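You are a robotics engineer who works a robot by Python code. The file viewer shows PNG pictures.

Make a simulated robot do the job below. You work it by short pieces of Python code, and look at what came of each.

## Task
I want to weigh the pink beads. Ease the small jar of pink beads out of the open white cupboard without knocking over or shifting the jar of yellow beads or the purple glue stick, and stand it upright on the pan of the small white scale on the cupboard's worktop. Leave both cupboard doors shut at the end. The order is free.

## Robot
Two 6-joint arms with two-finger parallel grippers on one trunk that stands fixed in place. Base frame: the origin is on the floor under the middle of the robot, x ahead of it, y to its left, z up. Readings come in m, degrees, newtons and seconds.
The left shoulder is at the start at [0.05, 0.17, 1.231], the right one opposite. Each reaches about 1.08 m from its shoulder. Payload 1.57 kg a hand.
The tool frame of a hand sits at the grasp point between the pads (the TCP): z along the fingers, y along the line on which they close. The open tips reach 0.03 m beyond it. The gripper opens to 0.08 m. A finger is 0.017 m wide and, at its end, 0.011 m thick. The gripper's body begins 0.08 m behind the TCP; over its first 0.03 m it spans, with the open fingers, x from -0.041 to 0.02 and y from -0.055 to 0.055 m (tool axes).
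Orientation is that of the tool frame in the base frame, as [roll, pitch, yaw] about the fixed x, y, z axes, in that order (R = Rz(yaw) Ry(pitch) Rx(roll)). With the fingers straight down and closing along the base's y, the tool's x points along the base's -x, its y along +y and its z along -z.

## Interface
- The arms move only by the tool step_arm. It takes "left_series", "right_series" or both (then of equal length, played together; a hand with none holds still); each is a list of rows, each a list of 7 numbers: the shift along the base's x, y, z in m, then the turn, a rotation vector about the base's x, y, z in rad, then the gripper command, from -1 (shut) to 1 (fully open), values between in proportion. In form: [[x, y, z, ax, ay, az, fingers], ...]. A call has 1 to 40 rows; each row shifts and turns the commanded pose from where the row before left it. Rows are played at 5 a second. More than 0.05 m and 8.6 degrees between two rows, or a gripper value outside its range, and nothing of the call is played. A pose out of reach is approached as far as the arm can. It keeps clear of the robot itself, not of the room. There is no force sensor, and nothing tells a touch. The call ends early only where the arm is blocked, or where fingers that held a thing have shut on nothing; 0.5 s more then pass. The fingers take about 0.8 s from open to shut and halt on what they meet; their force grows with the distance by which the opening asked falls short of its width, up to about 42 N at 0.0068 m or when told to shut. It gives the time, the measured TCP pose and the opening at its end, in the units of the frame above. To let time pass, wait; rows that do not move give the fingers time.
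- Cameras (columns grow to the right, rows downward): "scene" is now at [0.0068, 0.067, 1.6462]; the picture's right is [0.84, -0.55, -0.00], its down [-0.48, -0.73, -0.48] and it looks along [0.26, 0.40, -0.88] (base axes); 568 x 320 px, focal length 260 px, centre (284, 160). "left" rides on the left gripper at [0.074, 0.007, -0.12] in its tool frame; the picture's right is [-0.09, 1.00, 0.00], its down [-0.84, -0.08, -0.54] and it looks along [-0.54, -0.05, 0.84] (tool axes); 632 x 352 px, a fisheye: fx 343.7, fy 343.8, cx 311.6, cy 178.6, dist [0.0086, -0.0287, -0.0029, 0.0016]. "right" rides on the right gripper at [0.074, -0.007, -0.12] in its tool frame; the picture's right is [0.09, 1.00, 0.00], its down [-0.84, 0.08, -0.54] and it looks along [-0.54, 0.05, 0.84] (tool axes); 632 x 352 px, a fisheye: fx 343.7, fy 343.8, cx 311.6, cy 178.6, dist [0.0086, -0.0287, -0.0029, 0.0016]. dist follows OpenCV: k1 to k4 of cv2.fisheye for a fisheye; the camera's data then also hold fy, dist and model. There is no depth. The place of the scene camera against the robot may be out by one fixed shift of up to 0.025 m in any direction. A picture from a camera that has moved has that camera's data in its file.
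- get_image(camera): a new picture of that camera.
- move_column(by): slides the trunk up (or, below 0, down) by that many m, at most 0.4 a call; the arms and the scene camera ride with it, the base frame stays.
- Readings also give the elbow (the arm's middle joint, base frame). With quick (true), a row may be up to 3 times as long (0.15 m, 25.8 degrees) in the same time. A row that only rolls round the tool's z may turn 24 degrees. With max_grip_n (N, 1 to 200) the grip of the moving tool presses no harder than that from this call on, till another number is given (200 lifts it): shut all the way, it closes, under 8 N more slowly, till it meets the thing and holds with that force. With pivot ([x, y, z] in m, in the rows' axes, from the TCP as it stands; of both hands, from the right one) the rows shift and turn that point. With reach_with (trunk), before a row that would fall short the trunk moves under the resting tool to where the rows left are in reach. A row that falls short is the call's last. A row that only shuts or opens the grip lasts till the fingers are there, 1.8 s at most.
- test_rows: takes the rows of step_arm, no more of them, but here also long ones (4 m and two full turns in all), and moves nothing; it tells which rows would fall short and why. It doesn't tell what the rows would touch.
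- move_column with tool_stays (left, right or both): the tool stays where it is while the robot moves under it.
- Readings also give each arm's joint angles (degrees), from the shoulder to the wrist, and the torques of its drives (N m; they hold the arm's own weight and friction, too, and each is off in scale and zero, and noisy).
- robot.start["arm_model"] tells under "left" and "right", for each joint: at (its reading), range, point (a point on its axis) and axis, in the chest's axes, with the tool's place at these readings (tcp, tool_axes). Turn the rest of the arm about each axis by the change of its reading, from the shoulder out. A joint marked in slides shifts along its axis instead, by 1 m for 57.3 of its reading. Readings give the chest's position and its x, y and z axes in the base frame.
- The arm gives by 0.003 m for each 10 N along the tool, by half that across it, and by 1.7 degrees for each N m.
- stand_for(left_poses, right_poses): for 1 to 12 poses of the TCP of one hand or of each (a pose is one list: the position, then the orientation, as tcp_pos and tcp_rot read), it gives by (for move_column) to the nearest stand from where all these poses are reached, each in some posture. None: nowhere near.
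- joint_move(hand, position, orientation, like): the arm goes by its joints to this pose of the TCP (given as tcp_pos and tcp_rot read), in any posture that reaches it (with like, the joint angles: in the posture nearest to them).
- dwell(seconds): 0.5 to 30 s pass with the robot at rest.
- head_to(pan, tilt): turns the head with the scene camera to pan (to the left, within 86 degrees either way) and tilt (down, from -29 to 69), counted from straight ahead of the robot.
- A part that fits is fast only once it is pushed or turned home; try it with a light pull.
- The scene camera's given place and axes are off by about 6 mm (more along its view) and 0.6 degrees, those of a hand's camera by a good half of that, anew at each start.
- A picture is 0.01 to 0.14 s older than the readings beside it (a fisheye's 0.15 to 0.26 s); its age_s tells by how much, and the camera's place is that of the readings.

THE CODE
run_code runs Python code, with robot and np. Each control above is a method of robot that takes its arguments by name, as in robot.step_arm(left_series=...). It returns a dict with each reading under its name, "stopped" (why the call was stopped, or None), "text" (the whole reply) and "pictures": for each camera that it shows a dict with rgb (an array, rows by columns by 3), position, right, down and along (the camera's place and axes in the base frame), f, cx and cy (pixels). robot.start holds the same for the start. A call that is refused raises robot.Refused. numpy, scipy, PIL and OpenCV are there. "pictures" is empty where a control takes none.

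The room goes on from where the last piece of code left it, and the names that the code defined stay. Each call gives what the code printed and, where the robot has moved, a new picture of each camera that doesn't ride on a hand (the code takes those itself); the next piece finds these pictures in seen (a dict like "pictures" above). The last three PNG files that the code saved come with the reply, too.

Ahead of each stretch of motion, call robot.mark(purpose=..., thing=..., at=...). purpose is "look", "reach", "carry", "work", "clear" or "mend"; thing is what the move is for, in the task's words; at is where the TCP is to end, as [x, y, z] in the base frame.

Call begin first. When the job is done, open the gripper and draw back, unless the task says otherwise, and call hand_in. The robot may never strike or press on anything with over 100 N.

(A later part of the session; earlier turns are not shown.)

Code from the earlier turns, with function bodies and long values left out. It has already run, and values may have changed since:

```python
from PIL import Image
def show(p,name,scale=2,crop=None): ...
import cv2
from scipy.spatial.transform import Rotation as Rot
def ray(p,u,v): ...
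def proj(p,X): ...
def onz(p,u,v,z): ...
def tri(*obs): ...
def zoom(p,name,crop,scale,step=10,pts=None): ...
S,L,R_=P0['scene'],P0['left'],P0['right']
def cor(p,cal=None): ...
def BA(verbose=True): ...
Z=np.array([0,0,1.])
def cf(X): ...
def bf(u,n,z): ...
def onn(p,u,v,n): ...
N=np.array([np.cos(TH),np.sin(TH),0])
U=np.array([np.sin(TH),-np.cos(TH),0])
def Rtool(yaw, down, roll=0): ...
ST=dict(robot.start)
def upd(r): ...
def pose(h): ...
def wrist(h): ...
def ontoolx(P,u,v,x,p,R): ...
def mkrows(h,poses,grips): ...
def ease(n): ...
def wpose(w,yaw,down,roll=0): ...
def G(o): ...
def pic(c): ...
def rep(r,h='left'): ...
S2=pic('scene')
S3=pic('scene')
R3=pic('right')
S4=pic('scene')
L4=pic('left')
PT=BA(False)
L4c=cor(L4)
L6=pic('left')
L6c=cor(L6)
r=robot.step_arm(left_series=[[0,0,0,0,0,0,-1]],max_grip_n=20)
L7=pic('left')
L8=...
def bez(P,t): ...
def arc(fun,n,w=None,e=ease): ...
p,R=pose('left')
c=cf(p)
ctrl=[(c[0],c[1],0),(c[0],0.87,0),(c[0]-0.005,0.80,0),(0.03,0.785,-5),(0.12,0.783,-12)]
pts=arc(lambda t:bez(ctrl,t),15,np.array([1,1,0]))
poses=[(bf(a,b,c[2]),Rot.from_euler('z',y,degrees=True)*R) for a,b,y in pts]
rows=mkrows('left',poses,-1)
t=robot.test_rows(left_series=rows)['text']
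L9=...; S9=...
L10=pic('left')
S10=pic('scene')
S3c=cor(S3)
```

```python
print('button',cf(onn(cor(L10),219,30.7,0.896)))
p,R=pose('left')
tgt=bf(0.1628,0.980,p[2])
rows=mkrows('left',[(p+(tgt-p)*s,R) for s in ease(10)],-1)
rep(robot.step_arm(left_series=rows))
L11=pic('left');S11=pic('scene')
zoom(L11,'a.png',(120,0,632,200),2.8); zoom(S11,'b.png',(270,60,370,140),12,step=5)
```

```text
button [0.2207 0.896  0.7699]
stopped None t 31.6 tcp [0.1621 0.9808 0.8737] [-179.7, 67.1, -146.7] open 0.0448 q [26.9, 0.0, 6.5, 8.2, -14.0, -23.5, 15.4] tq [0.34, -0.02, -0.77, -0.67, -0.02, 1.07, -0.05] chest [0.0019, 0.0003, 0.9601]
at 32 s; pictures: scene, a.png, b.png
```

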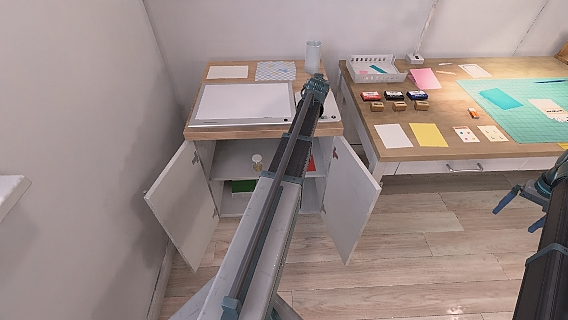

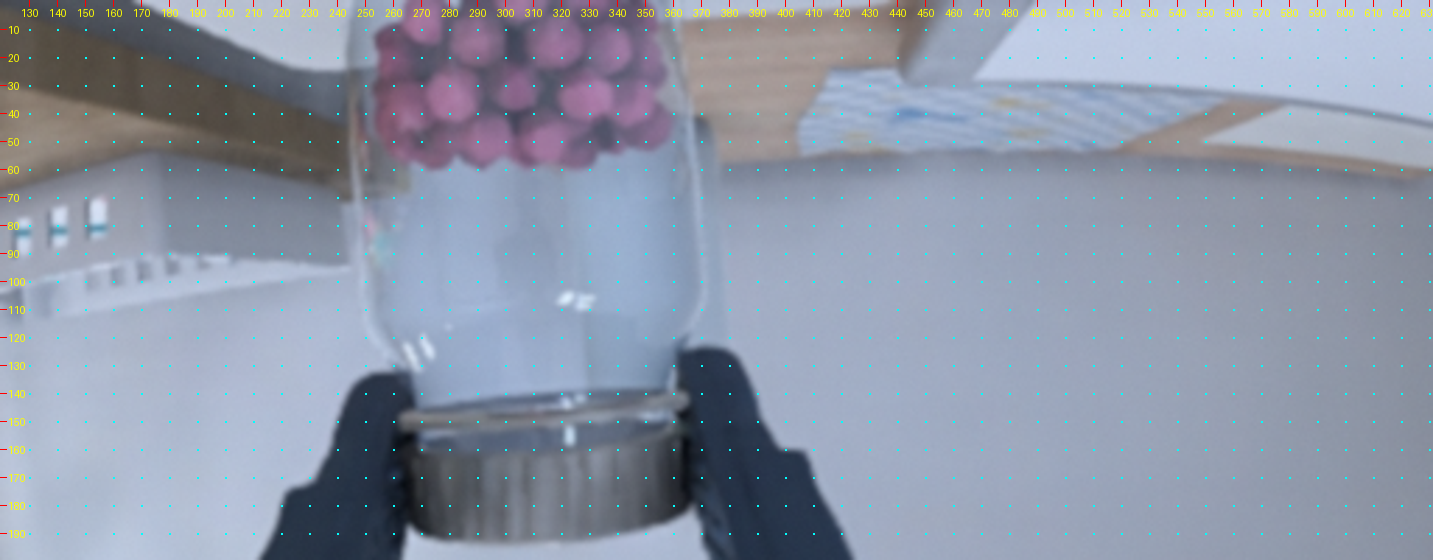

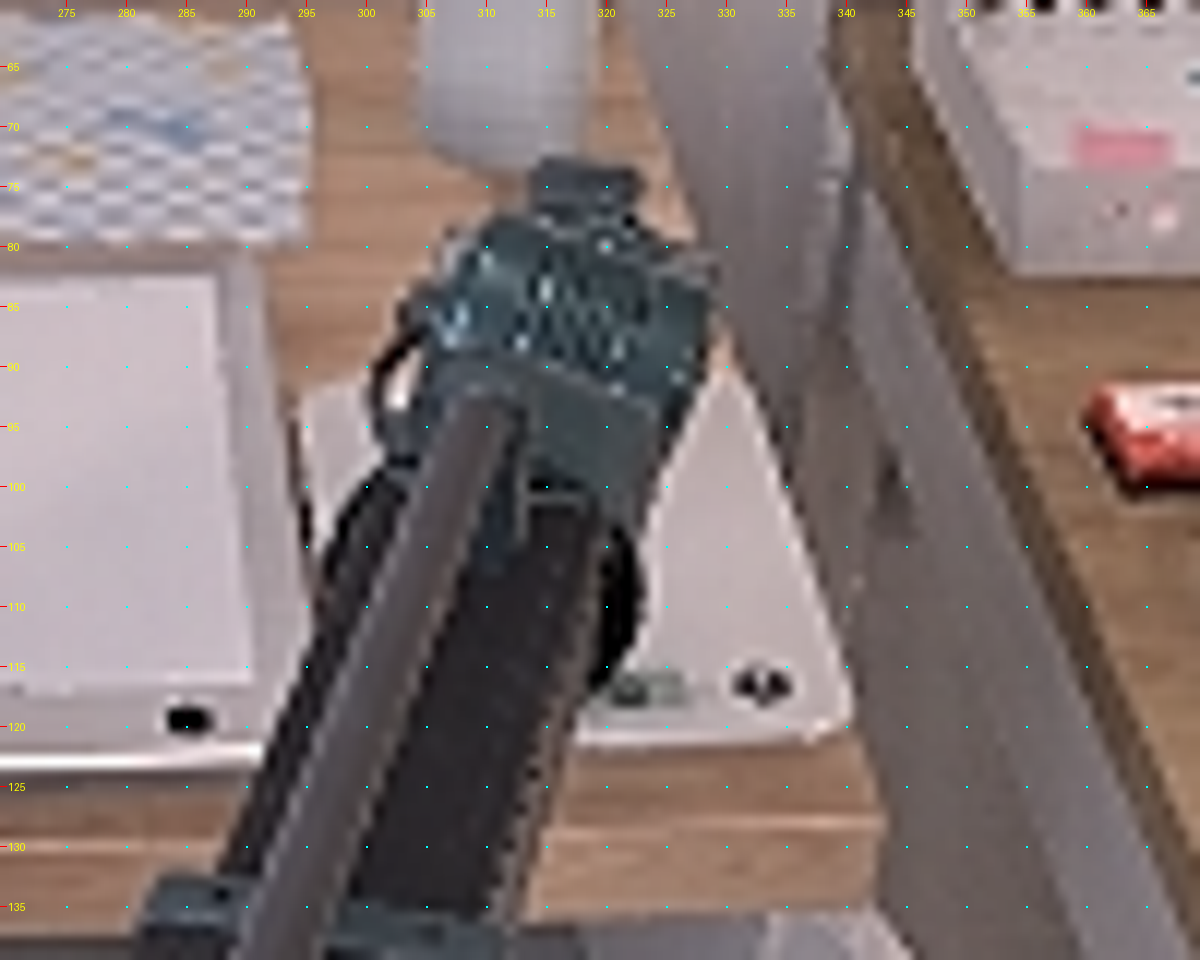

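```python
L11b=pic('left')
def track(A,B,u,v,h=9,sr=14):
    a=cv2.GaussianBlur(A['rgb'].astype(np.float32).mean(2),(0,0),0.8); b=cv2.GaussianBlur(B['rgb'].astype(np.float32).mean(2),(0,0),0.8)
    T=a[v-h:v+h+1,u-h:u+h+1]; v0=max(v-h-sr,0); I=b[v0:v+h+sr+1,u-h-sr:u+h+sr+1]
    m=cv2.matchTemplate(cv2.resize(I,None,fx=4,fy=4,interpolation=cv2.INTER_CUBIC),cv2.resize(T,None,fx=4,fy=4,interpolation=cv2.INTER_CUBIC),cv2.TM_CCOEFF_NORMED)
    _,mx,_,l=cv2.minMaxLoc(m); return (u-sr+l[0]/4,v0+h+l[1]/4,round(mx,2))
for nm,B in [('L6',L6),('L8',L8),('L9',L9),('L10',L10),('L11',L11),('L11b',L11b)]:
    print(nm,[track(L7,B,u,v,13,10) for u,v in [(279,30),(329,31),(302,29)]],track(L7,B,315,150,14,6))
im=np.concatenate([x['rgb'][0:210,225:395] for x in (L7,L9,L10,L11b)],1)
Image.fromarray(im).resize((im.shape[1]*2,im.shape[0]*2),Image.BICUBIC).save('a.png')
```

```text
L6 [(279.75, 30.5, 0.99), (329.75, 31.25, 0.97), (302.75, 29.0, 0.98)] (309.0, 149.75, 0.56)
L8 [(279.0, 28.75, 0.99), (329.0, 29.75, 0.99), (301.75, 28.0, 0.99)] (314.75, 150.0, 0.99)
L9 [(274.25, 31.0, 0.97), (324.25, 31.75, 0.94), (297.25, 30.0, 0.92)] (314.5, 150.25, 0.87)
L10 [(280.5, 30.0, 0.94), (331.0, 31.0, 0.97), (303.75, 29.0, 0.91)] (315.25, 151.0, 0.42)
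L11 [(280.5, 33.0, 0.94), (329.75, 34.0, 0.89), (303.25, 31.75, 0.9)] (314.5, 151.0, 0.35)
L11b [(280.5, 33.0, 0.94), (329.75, 34.0, 0.89), (303.25, 31.75, 0.9)] (314.5, 151.0, 0.35)
at 32 s; pictures: a.png
```

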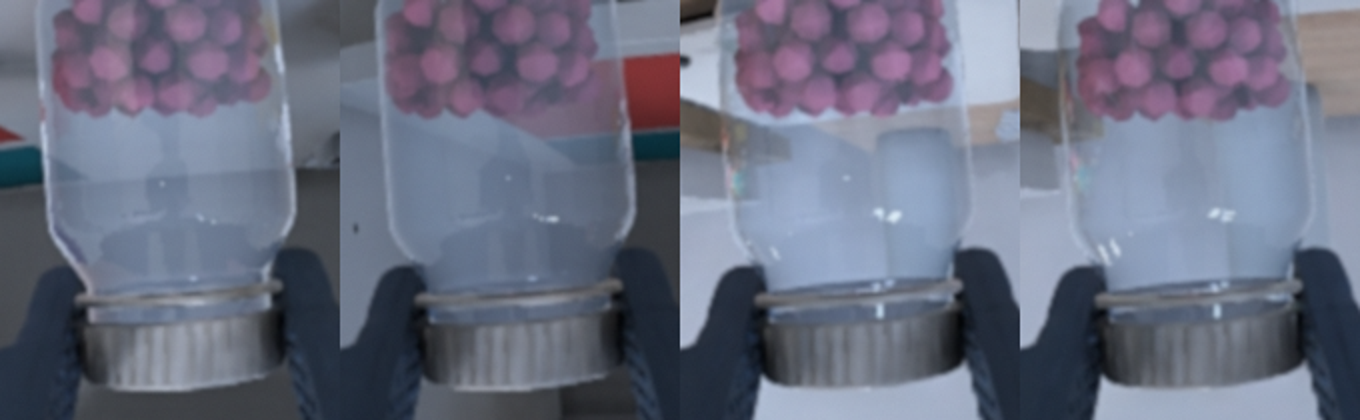

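```python
rep(robot.move_column(by=-0.025))
L12=pic('left');S12=pic('scene')
print([track(L7,L12,u,v,13,10) for u,v in [(279,30),(329,31),(302,29)]])
zoom(L12,'a.png',(120,0,632,200),2.8); zoom(S12,'b.png',(270,60,370,140),12,step=5)
```

```text
stopped None t 32.6 tcp [0.1619 0.9804 0.8489] [-179.7, 67.3, -146.8] open 0.0448 q [26.9, 0.0, 6.5, 8.2, -14.1, -23.5, 15.4] tq [-0.33, -0.03, -0.39, -0.34, 0.09, 0.21, -0.04] chest [0.0004, 0.0004, 0.9354]
[(278.75, 30.75, 0.93), (329.25, 31.25, 0.97), (302.5, 29.5, 0.89)]
at 33 s; pictures: scene, a.png, b.png
```

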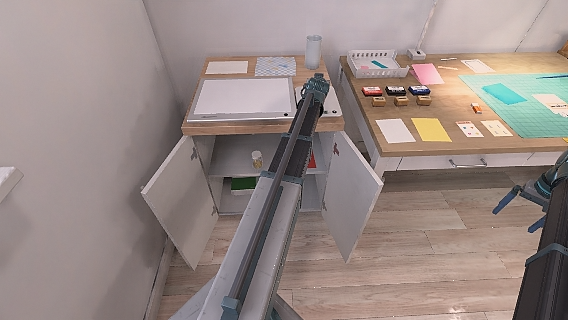

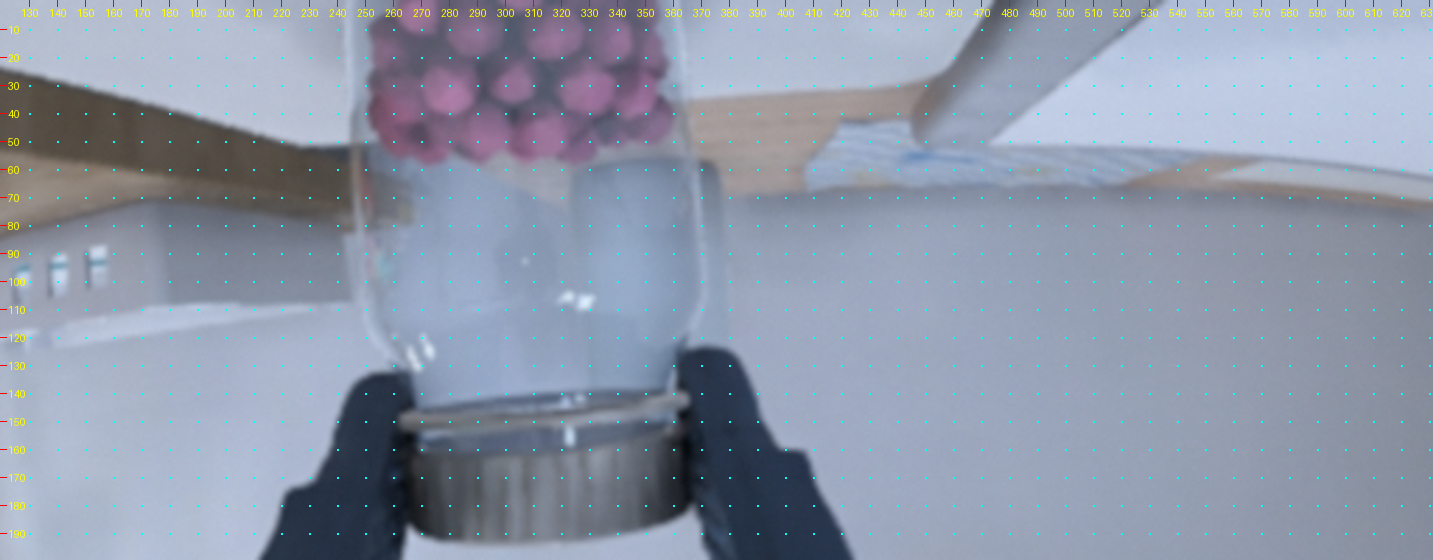

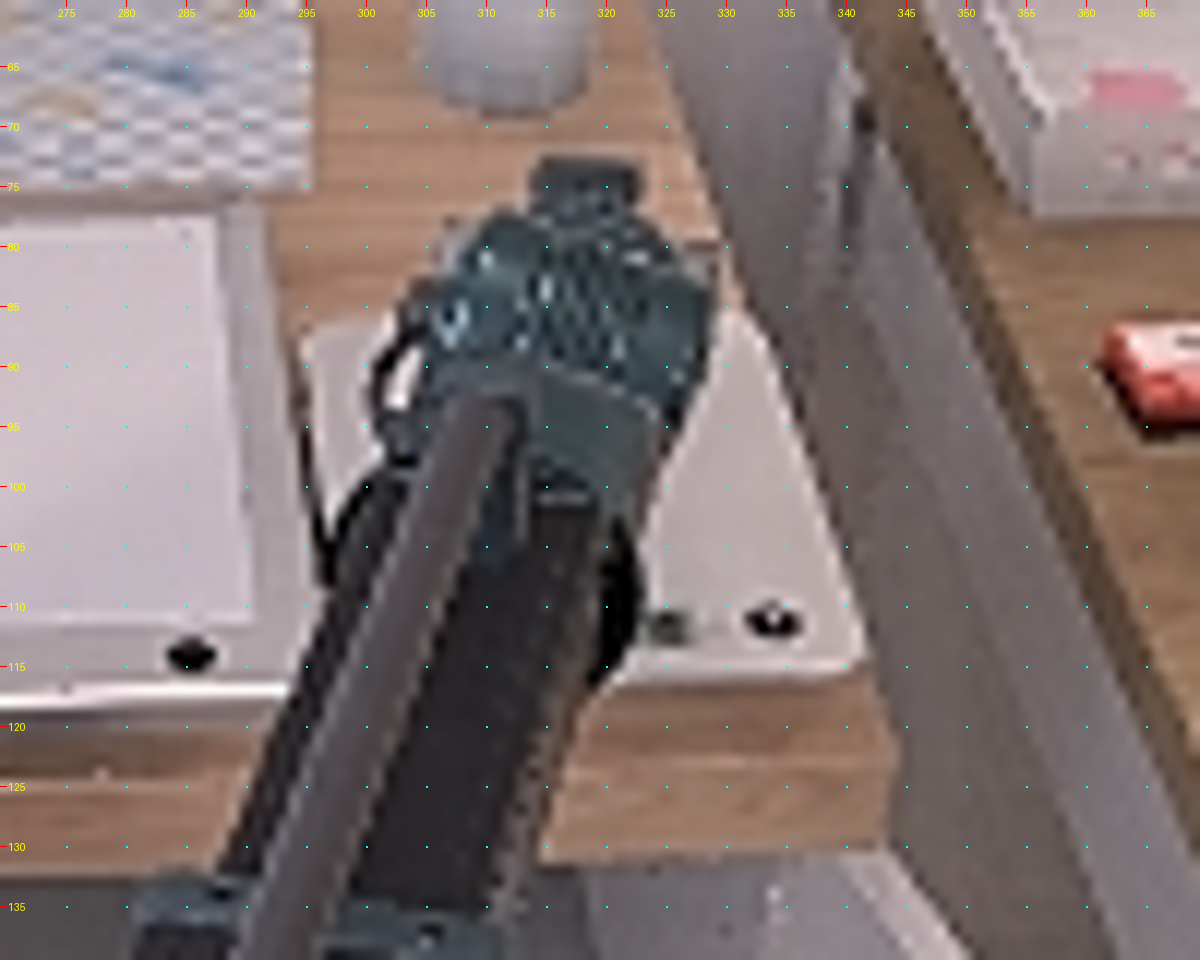

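```python
zoom(S12,'a.png',(0,110,230,280),6)
zoom(S12,'b.png',(300,110,430,280),7)
zoom(S2,'c.png',(40,170,230,320),7)
```

```text
at 33 s; pictures: a.png, b.png, c.png
```

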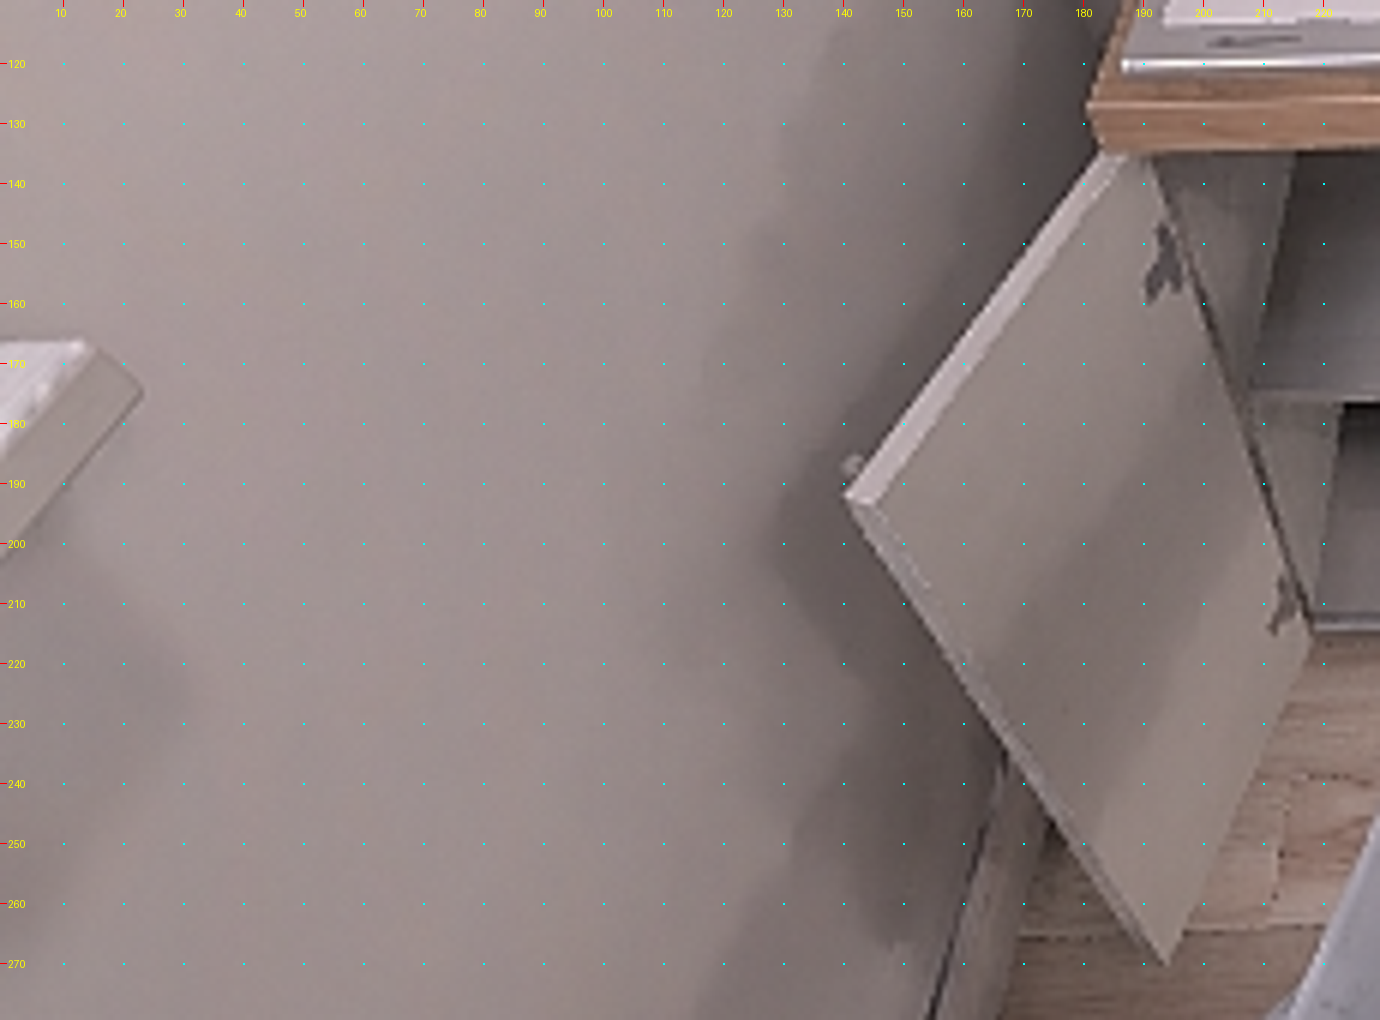

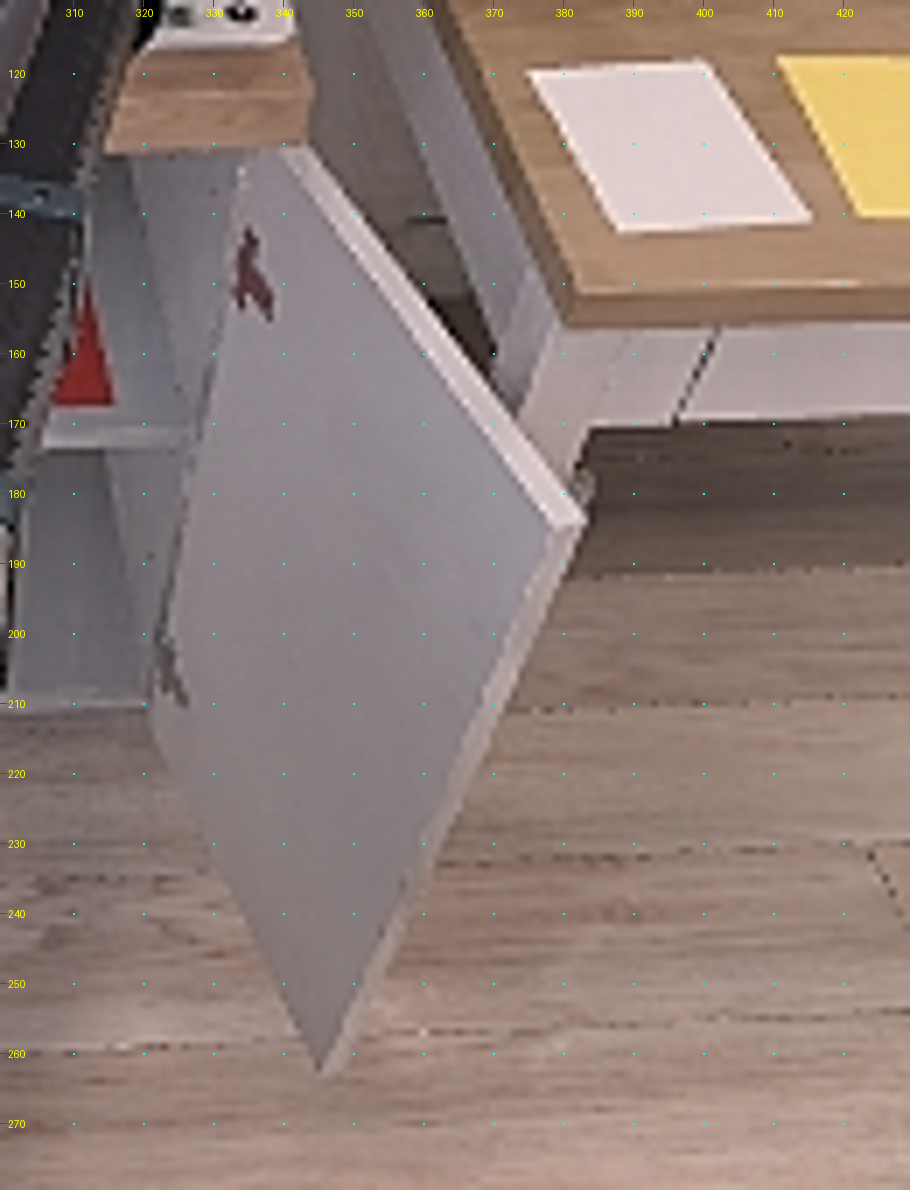

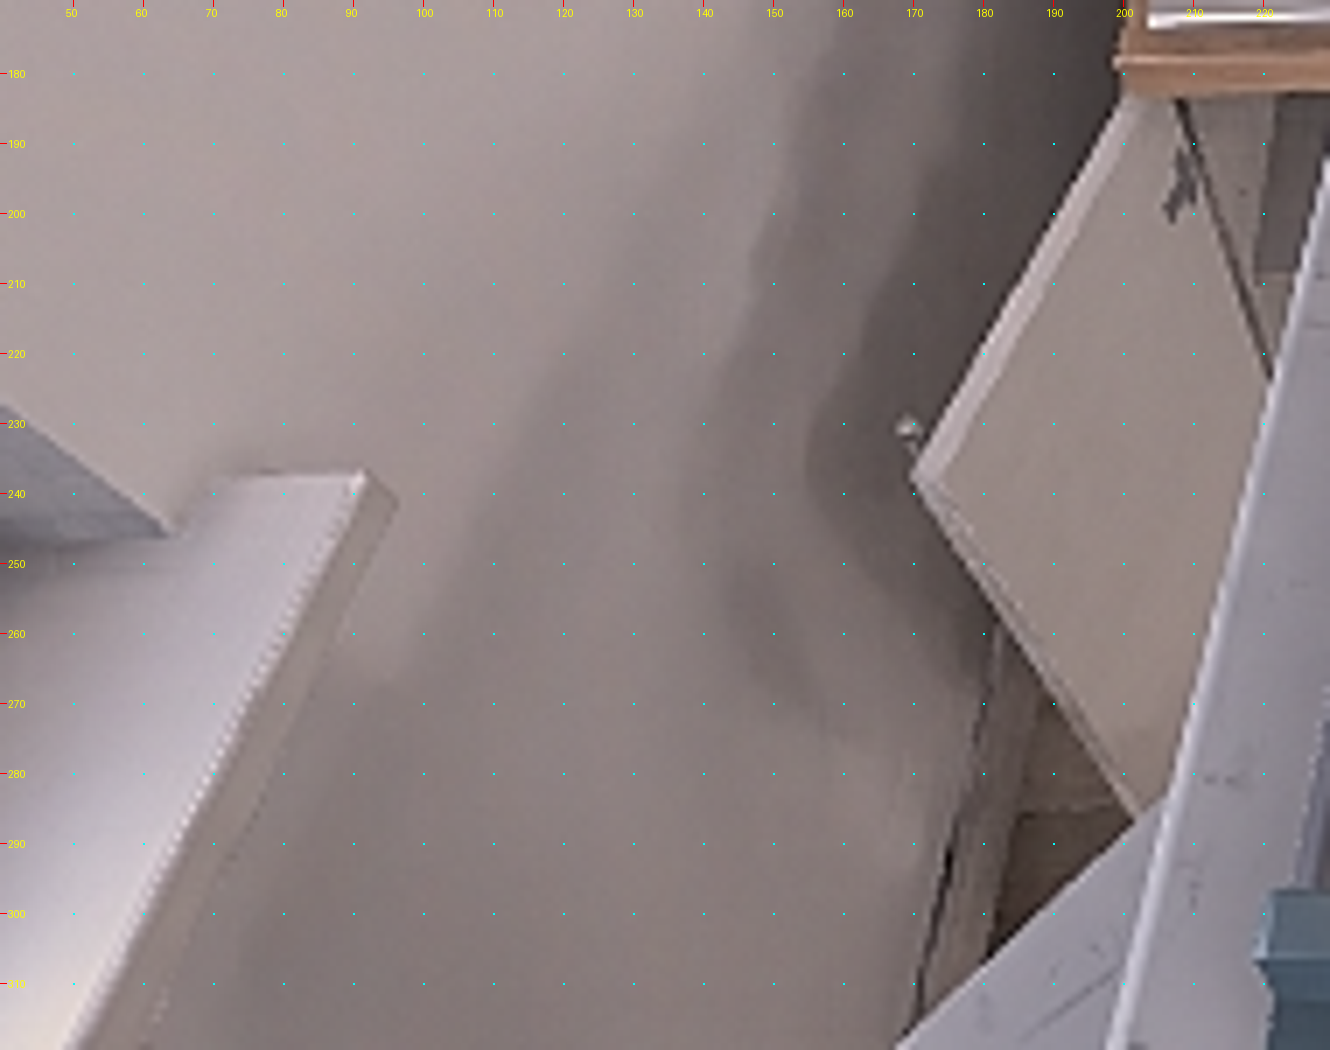

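```python
zoom(S9,'a.png',(140,25,230,190),7)
zoom(S9,'b.png',(300,25,440,190),7)
zoom(L4,'c.png',(0,0,632,352),2.2,step=20)
```

```text
at 33 s; pictures: a.png, b.png, c.png
```

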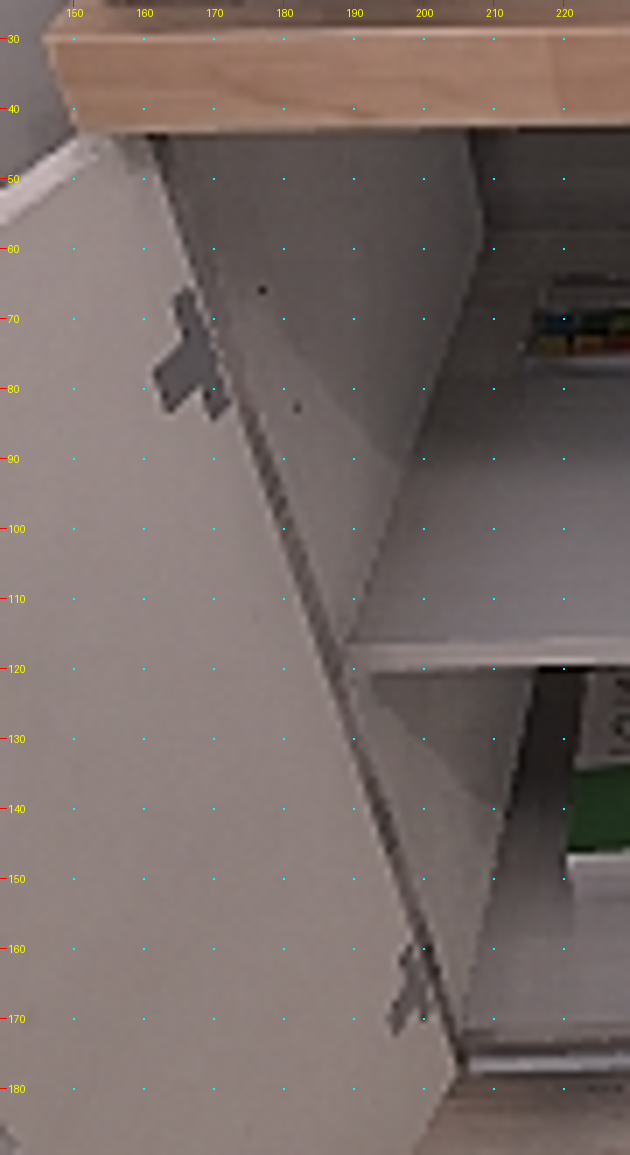

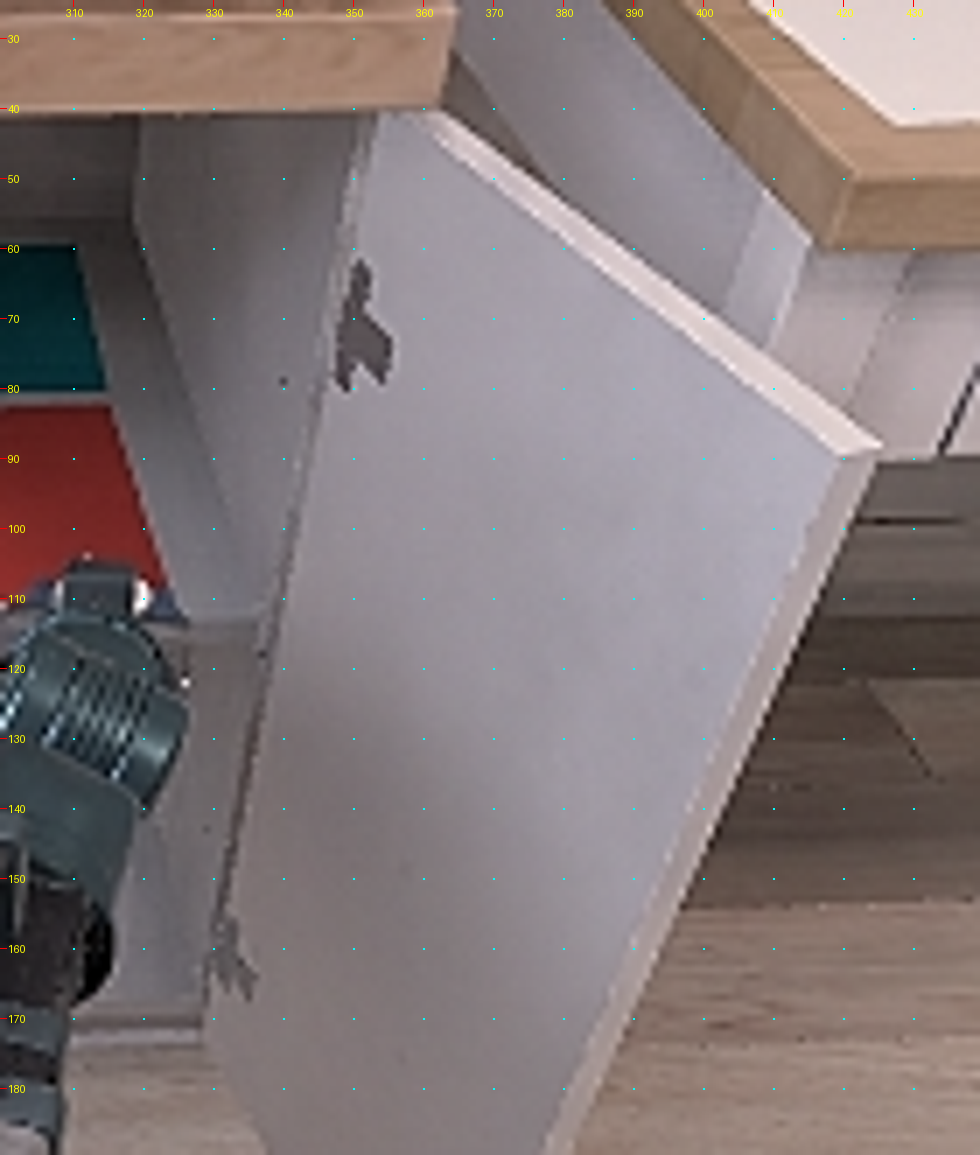

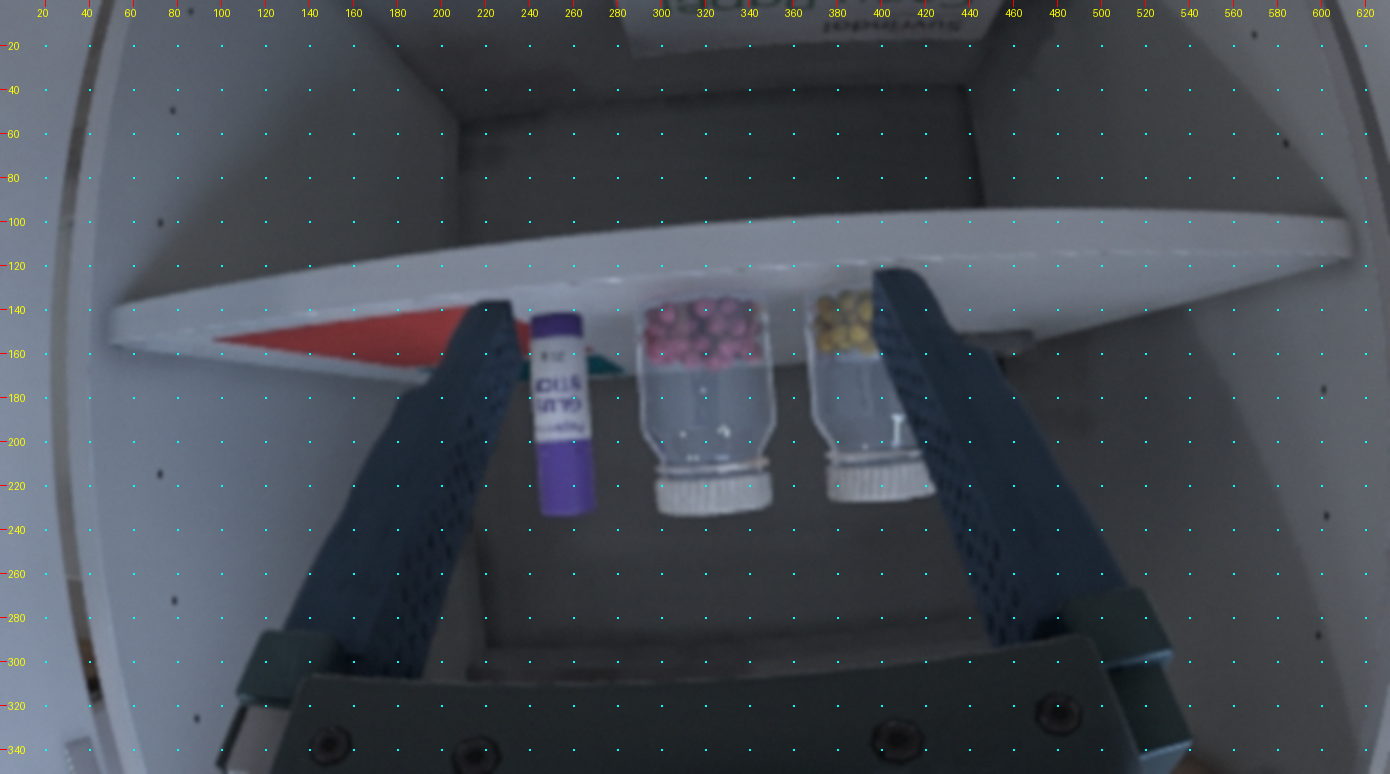

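```python
S2c,S9c,S12c,S4c,Lc,Rc,R3c=[cor(x) for x in (S2,S9,S12,S4,L,R_,R3)]
def T(*o): X,r=tri(*o); return cf(X),r
def onu(p,u,v,uu):
    o,d=ray(p,u,v); return o+d*(uu-o@U)/(d@U)
print('sill top',T((S2c,91.5,237),(S12c,13.7,166.3)),'bot',T((S2c,96.3,241.3),(S12c,23.5,175)))
print('hL',T((S2c,168.8,230.6),(S12c,141.6,186.8)))
print('desk corner',T((S12c,381.6,151),(S9c,421.3,50),(Rc,596.5,65)),T((S12c,379.6,156),(S9c,416,60),(Rc,586,60)))
print('worktop underside',T((S12c,183.3,134.5),(S9c,150.5,43.5)),T((S12c,342.3,130.3),(S9c,362.3,40.2)))
print('Ltip',T((S12c,139.8,191.8),(S4c,73.8,89.8)),'Rtip',T((S12c,383.3,184),(S9c,425.8,88.2)),'Rtip inner',T((S12c,378.6,185),(S9c,419,89.6)))
for P_,pp in ((S12c,[(139.8,191.8),(183,134.7),(383.3,184),(343,130.5)]),(S9c,[(152,43.7),(425.8,88.2),(362.3,40.5)]),(Rc,[(572,0),(628,105)]),(Lc,[(453,2),(500,34)])):
    print([cf(onz(P_,u,v,0.705))[:2] for u,v in pp])
print('handle R', T((Rc,501,8.5),(R3c,590,39.5)), cf(onn(Rc,552,23,0.632)), cf(onn(Rc,547,21,0.632)))
print('carcass front R',cf(onu(L4c,41,160,0.2263)),'outer',cf(onu(L4c,29.5,160,0.2443)),'door inner corner',cf(onu(L4c,23.5,160,0.2263)),'shelf',cf(onu(L4c,49,150,0.2263)),cf(onu(L4c,615,108,-0.3377)))
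print('carcass front L',cf(onu(L4c,622,60,-0.3557)),cf(onu(L4c,628,60,-0.3377)))
print('shelf corner',T((S9c,188.5,116.3),(L4c,615,116.5)),T((S12c,327.3,170),(L4c,49,156)))
```

```text
sill top (array([-0.5414,  0.4466,  0.9778]), [0.0002, 0.0002]) bot (array([-0.5429,  0.448 ,  0.9494]), [0.0001, 0.0001])
hL (array([-0.4697,  0.6344,  0.6675]), [0.0005, 0.0005])
desk corner (array([0.3505, 0.6883, 0.7461]), [0.0016, 0.0012, 0.0006]) (array([0.3499, 0.6903, 0.7194]), [0.0014, 0.0005, 0.0016])
worktop underside (array([-0.3681,  0.8564,  0.7059]), [0.0003, 0.0003]) (array([0.2549, 0.8517, 0.7075]), [0.0012, 0.0012])
Ltip (array([-0.4464,  0.587 ,  0.7015]), [0.0001, 0.0001]) Rtip (array([0.3316, 0.5788, 0.7056]), [0.0, 0.0]) Rtip inner (array([0.3162, 0.5773, 0.7032]), [0.0001, 0.0001])
[array([-0.4442,  0.5841]), array([-0.3692,  0.8565]), array([0.3319, 0.5792]), array([0.2574, 0.8536])]
[array([-0.3647,  0.8569]), array([0.3323, 0.5797]), array([0.2576, 0.8553])]
[array([0.3248, 0.5993]), array([0.2589, 0.8431])]
[array([0.2807, 0.775 ]), array([0.2576, 0.8534])]
handle R (array([0.362 , 0.6309, 0.499 ]), [0.001, 0.001]) [0.3576 0.632  0.6654] [0.3567 0.632  0.6502]
carcass front R [0.2263 0.8894 0.4098] outer [0.2443 0.8878 0.4081] door inner corner [0.2263 0.8646 0.4116] shelf [0.2263 0.9013 0.399 ] [-0.3377  0.9012  0.3975]
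carcass front L [-0.3557  0.8872  0.3485] [-0.3377  0.8645  0.3572]
shelf corner (array([-0.3477,  0.9118,  0.4039]), [0.0003, 0.0003]) (array([0.2426, 0.9161, 0.4017]), [0.0005, 0.0005])
at 33 s; pictures: none, as the robot has not moved
```

```python
HL=np.array([-0.363,0.879]);HR=np.array([0.252,0.878]); A0={'left':105.6,'right':105.0}
def doorax(h,a):
    s=1 if h=='left' else -1; a=np.radians(a)
    return (HL if h=='left' else HR),np.array([s*np.cos(a),-np.sin(a)]),np.array([-s*np.sin(a),-np.cos(a)])
def boxpts(x,y,z,d=0.006):
    g=np.meshgrid(*[np.linspace(a,b,max(2,int((b-a)/d)+1)) for a,b in (x,y,z)]); return np.stack([k.ravel() for k in g],1)
GM={'finger':np.r_[boxpts((-.0085,.0085),(-.010,.010),(-.009,.028),.004),boxpts((-.0085,.0085),(-.014,.014),(-.08,-.009),.004)],
    'body':np.r_[boxpts((-.041,.02),(-.055,.055),(-.11,-.08)),boxpts((-.05,.04),(-.055,.055),(-.27,-.11),.012),boxpts((.04,.1),(-.032,.032),(-.155,-.11),.008)]}
def dbox(X,lo,hi):
    d=np.maximum(np.array(lo)-X,X-np.array(hi)); return (np.linalg.norm(np.maximum(d,0),axis=1)+np.minimum(d.max(1),0)).min()
def clear(h,p,Q,a):
    out={}
    for k,M in GM.items():
        X=Q.apply(M)+p; X=np.c_[X@U,X@N,X[:,2]]; H,e,o=doorax(h,a); D=np.c_[(X[:,:2]-H)@e,(X[:,:2]-H)@o,X[:,2]]
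        out[k+'-door']=dbox(D,(0,-.018,.08),(.308,0,.705)); out[k+'-handle']=min(dbox(D,(.259,.031,.49),(.271,.044,.668)),dbox(D,(.26,0,.644),(.27,.04,.656)))
        out[k+'-top']=dbox(X,(-.367,.848,.706),(.256,1.4,.77)); out[k+'-desk']=dbox(X,(.35,.687,.6),(2,1.4,.75))
        out[k+'-sill']=min(dbox(X,(-.8,-1,.945),(-.54,.45,.98)),dbox(X,(-.9,-1,0),(-.605,2,2)))
    return out
def minclear(h,poses,angs,dz=0):
    cs=[clear(h,p+dz*Z,Q,a) for (p,Q),a in zip(poses,angs)]
    return {k:round(min(c[k] for c in cs),3) for k in cs[0] if min(c[k] for c in cs)<0.08}
def wr_from_tip(t,head,pit):  # head: degrees left of the cupboard's normal
    return np.array(t)-0.25*np.cos(np.radians(pit))*np.array([-np.sin(np.radians(head)),np.cos(np.radians(head))])
def P4(v,W): return wpose(bf(v[0],v[1],W),45+v[2],v[3])
wl=cf(wrist('left'));wr=cf(wrist('right'));print(wl,wr)
hd=np.array([np.sin(np.radians(12)),np.cos(np.radians(12))])
LA=np.r_[wr_from_tip((-0.40,0.70),8,18),8,18]
ctrl=[np.r_[wl[:2],-11.9,22.8],np.r_[wl[:2]-0.10*hd,-11.9,22.8],np.r_[wl[:2]-0.19*hd,-11.9,22.8],np.r_[0.0,0.60,-10,22],np.r_[-0.22,0.60,5,19],LA]
ptsL=arc(lambda t:bez(ctrl,t),24,np.array([1,1,0,0]))
posesL=[P4(v,wl[2]) for v in ptsL]
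H,e,o=doorax('right',105); RA=np.r_[wr_from_tip(H+0.243*e+0.025*o,35,35),35,35]
posesR=[P4(np.r_[wr[:2],-45,90]*(1-s)+RA*s,wr[2]) for s in ease(24)]
print('rho min',min(np.hypot(v[0]+0.085,v[1]-0.156) for v in ptsL))
p0,Q0=pose('left'); print([np.round(Q0.inv().apply(p-p0)[1:],3).tolist() for p,Q in posesL[:9]])
DZ=0.822-wl[2]
print('L a',minclear('left',posesL,[105.6]*24));print('R a',minclear('right',posesR,[105]*24))
for h,ps in (('left',posesL),('right',posesR)):
    print(h,'lower',minclear(h,[(ps[-1][0]+Z*DZ*s,ps[-1][1]) for s in np.linspace(0,1,12)],[A0[h]]*12))
rowsL=mkrows('left',posesL,[G(0.072)]*12+[-1]*12); rowsR=mkrows('right',posesR,[1]*8+[-1]*16)
for rr in (rowsL,rowsR): print(np.linalg.norm(np.array(rr)[:,:3],axis=1).max(),np.degrees(np.linalg.norm(np.array(rr)[:,3:6],axis=1).max()))
print(robot.test_rows(left_series=rowsL,right_series=rowsR)['text'])
```

```text
[0.1192 0.782  0.9338] [0.6807 0.4407 0.9349]
rho min 0.4166478235467932
[[0.001, -0.002], [0.001, -0.01], [0.001, -0.022], [0.001, -0.038], [0.003, -0.059], [0.007, -0.083], [0.017, -0.11], [0.038, -0.137], [0.068, -0.16]]
L a {'finger-top': np.float64(0.06), 'body-top': np.float64(0.029)}
R a {'finger-desk': np.float64(0.041)}
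left lower {'finger-door': np.float64(0.032), 'body-door': np.float64(0.043)}
right lower {'finger-door': np.float64(0.014), 'finger-handle': np.float64(0.011), 'finger-desk': np.float64(0.029), 'body-door': np.float64(0.053), 'body-desk': np.float64(0.066)}
0.04710498082190156 2.0093913877065153
0.029866976783894838 6.335196801002819
every row is in reach
at 33 s; pictures: scene
```

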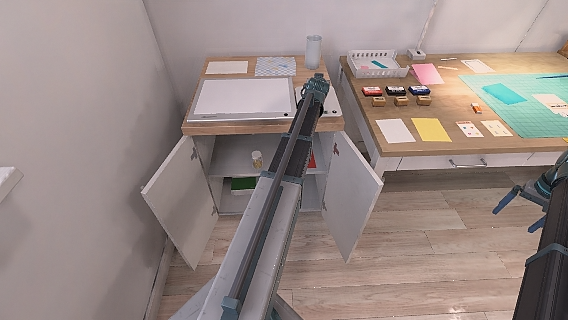

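```python
robot.mark(purpose='clear',thing='the small jar of pink beads',at=[float(x) for x in posesL[5][0]])
rep(robot.step_arm(left_series=[[0,0,0,0,0,0,G(0.072)]]))
L13=pic('left'); tr=[track(L7,L13,u,v,13,10) for u,v in [(279,30),(329,31),(302,29)]]; print(tr)
if ST['left_opening']>0.066 and abs(tr[0][0]-279)<6 and tr[0][2]>0.8:
    robot.mark(purpose='reach',thing='both cupboard doors',at=[float(x) for x in bf(-0.46,0.63,0.696)])
    r=robot.step_arm(left_series=rowsL,right_series=rowsR); rep(r); rep(r,'right')
    S14=pic('scene');L14=pic('left');R14=pic('right')
    zoom(S14,'a.png',(270,55,370,135),12,step=5); show(L14,'b.png',1.6); show(R14,'c.png',2)
else: show(L13,'a.png',2)
```

```text
stopped None t 33.5 tcp [0.1611 0.9793 0.8487] [-179.9, 67.0, -146.8] open 0.0719 q [26.9, 0.0, 6.5, 8.2, -14.0, -23.6, 15.3] tq [-0.29, -0.06, 0.14, 0.15, -0.1, 0.82, -0.01] chest [0.0006, 0.0004, 0.9354]
[(277.75, 33.0, 0.92), (328.25, 33.5, 0.96), (301.25, 31.75, 0.87)]
stopped None t 39.1 tcp [-0.3968  0.6722  0.8654] [-179.4, 72.0, -126.2] open 0.0156 q [87.4, 0.0, 0.2, 0.8, 60.2, -38.3, -65.6] tq [0.34, -0.01, 0.1, -0.16, 0.62, 0.27, -0.05] chest [-0.0001, -0.0002, 0.9341]
stopped None t 39.1 tcp [0.3533 0.629  0.8085] [-179.9, 55.1, -100.2] open 0.0003 q [-17.0, 0.0, 5.7, 8.0, 52.0, -67.8, -73.7] tq [-0.03, -0.09, -0.2, -0.21, 0.69, 0.21, 0.0] chest [-0.0001, -0.0002, 0.9341]
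at 39 s; pictures: scene, a.png, b.png, c.png
```

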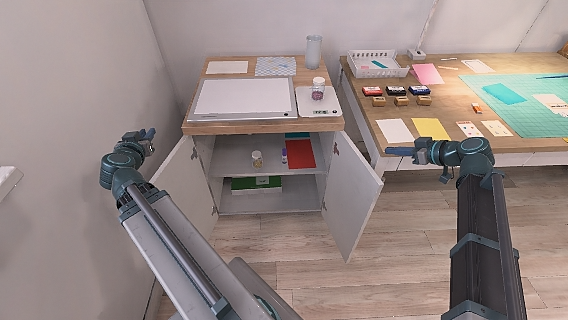

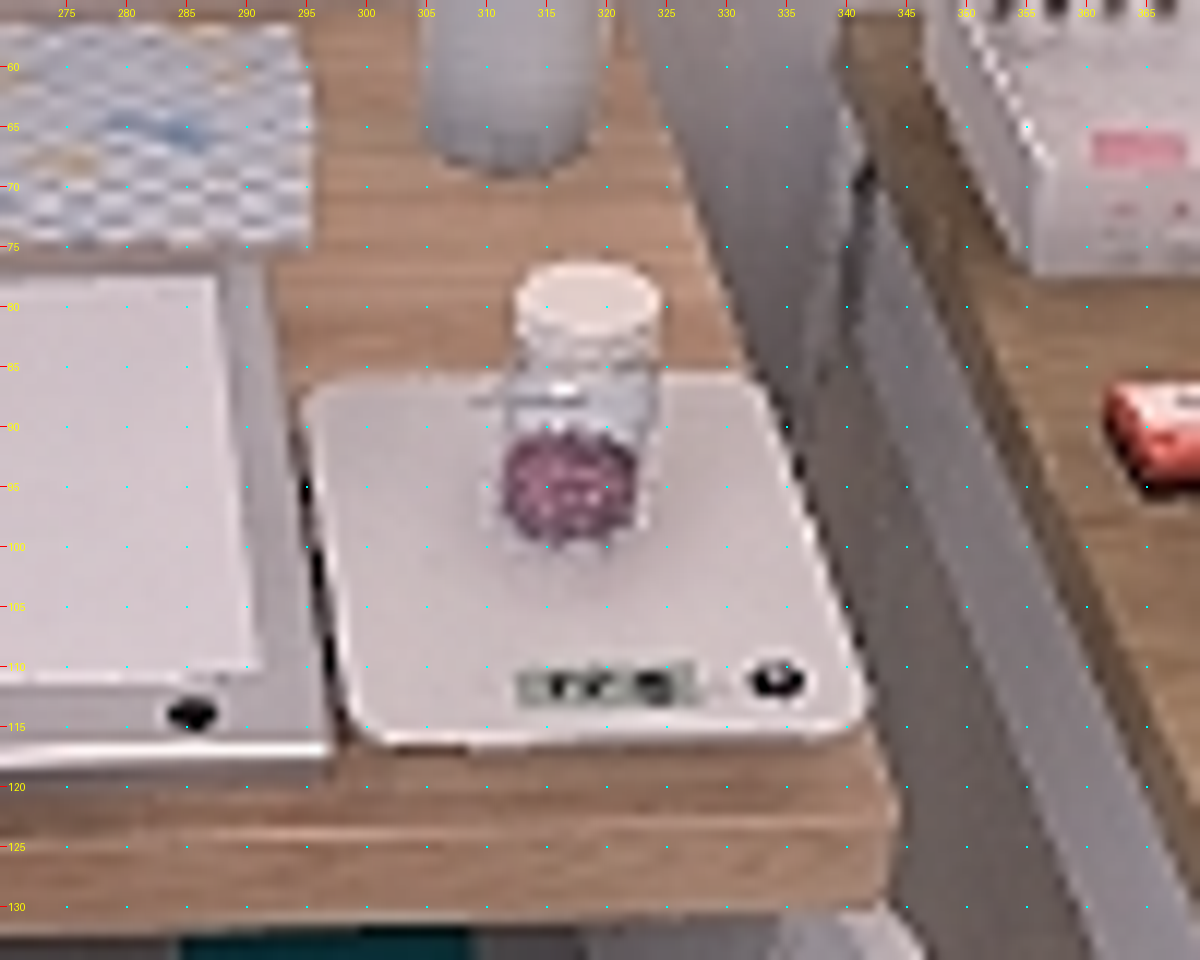

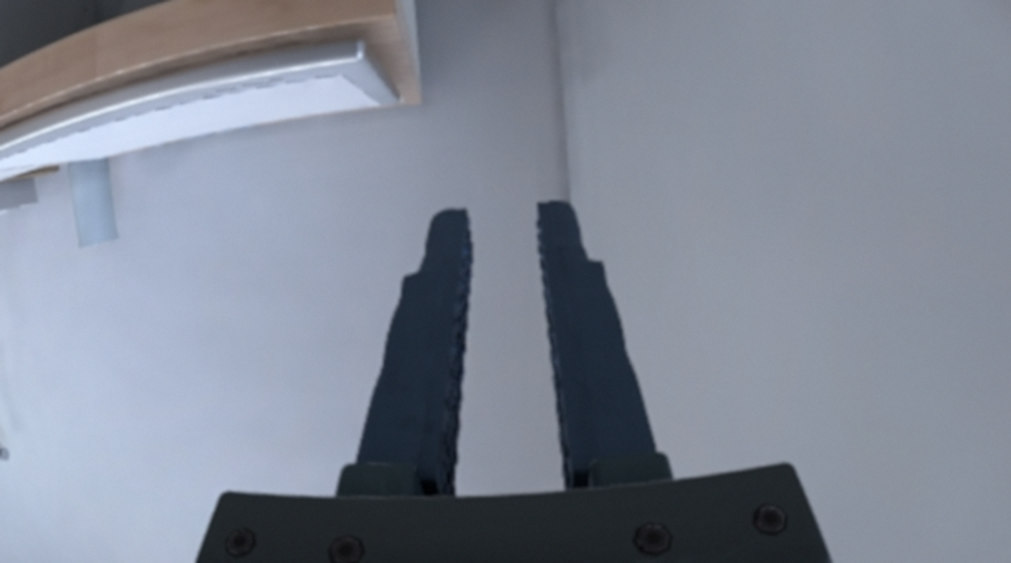

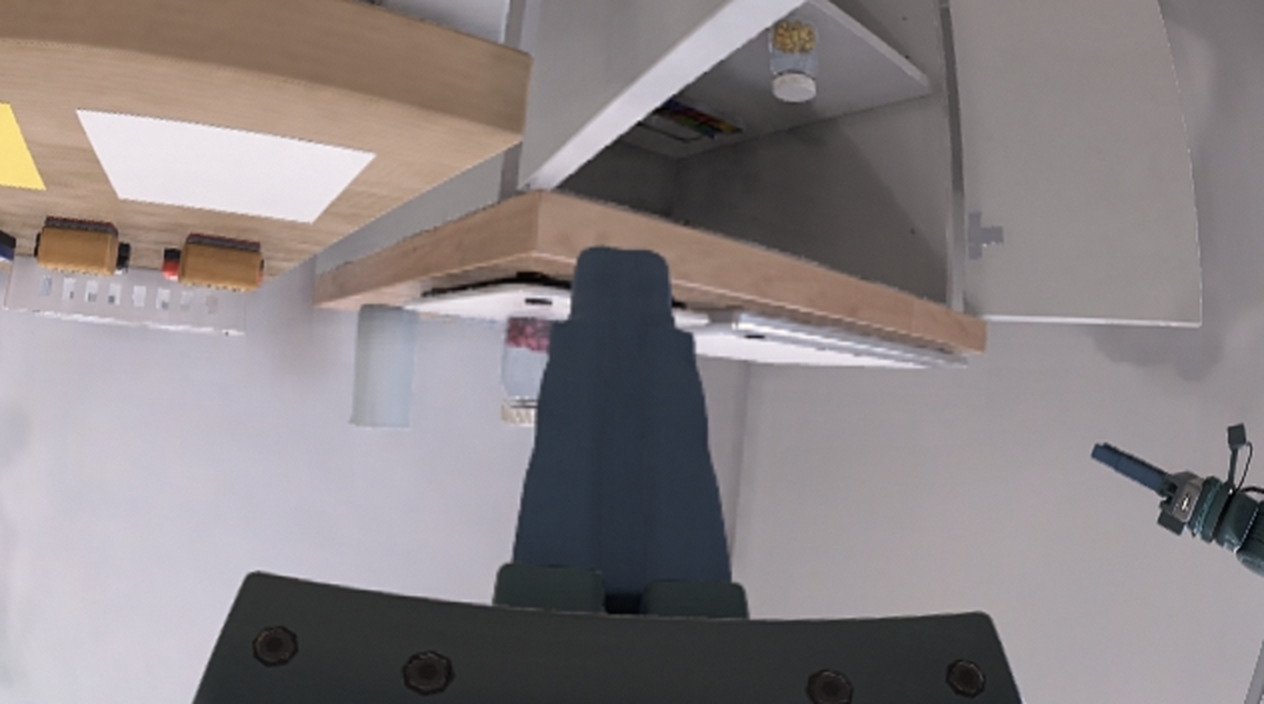

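```python
R14c=cor(R14)
print('door outer top',[cf(onz(R14c,u/2,v/2,0.705)) for u,v in [(728,0),(620,95),(522,186)]],'desk corner',cf(onz(R14c,523/2,137/2,0.748)))
W=cf(wrist('left'))[2]; DZ=0.822-W
for h in ('left','right'):
    p,Q=pose(h); print(h,minclear(h,[(p+Z*DZ*s,Q) for s in np.linspace(0,1,12)],[A0[h]]*12))
H,e,o=doorax('right',105)
off=[(cf(onz(R14c,u/2,v/2,0.705))[:2]-H)@o for u,v in [(728,0),(620,95)]]; print(off)
if max(np.abs(off))<0.006:
    r=robot.move_column(by=float(DZ)); rep(r); rep(r,'right')
    S15=pic('scene');L15=pic('left');R15=pic('right')
    show(S15,'a.png',2.4); show(L15,'b.png',1.6); show(R15,'c.png',2)
```

```text
door outer top [array([0.3134, 0.645 , 0.705 ]), array([0.2906, 0.7264, 0.705 ]), array([0.2497, 0.8773, 0.705 ])] desk corner [0.3489 0.6914 0.748 ]
left {'finger-door': np.float64(0.032), 'body-door': np.float64(0.042)}
right {'finger-door': np.float64(0.015), 'finger-handle': np.float64(0.011), 'finger-desk': np.float64(0.03), 'body-door': np.float64(0.053), 'body-desk': np.float64(0.067)}
[np.float64(-0.0010065929788106664), np.float64(-0.0019283411897903318)]
stopped None t 41.3 tcp [-0.3955  0.6724  0.7545] [179.8, 71.8, -127.0] open 0.0002 q [87.3, 0.0, 0.2, 0.8, 59.8, -38.2, -65.4] tq [0.12, -0.01, 0.21, 0.14, 0.47, 0.32, 0.03] chest [-0.0005, 0.0014, 0.8232]
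stopped None t 41.3 tcp [0.3536 0.6294 0.6966] [179.9, 55.0, -100.0] open 0.0003 q [-16.9, 0.0, 5.8, 8.1, 52.0, -68.3, -73.9] tq [0.11, -0.08, 0.13, 0.17, 0.6, 0.17, 0.04] chest [-0.0005, 0.0014, 0.8232]
at 41 s; pictures: scene, a.png, b.png, c.png
```

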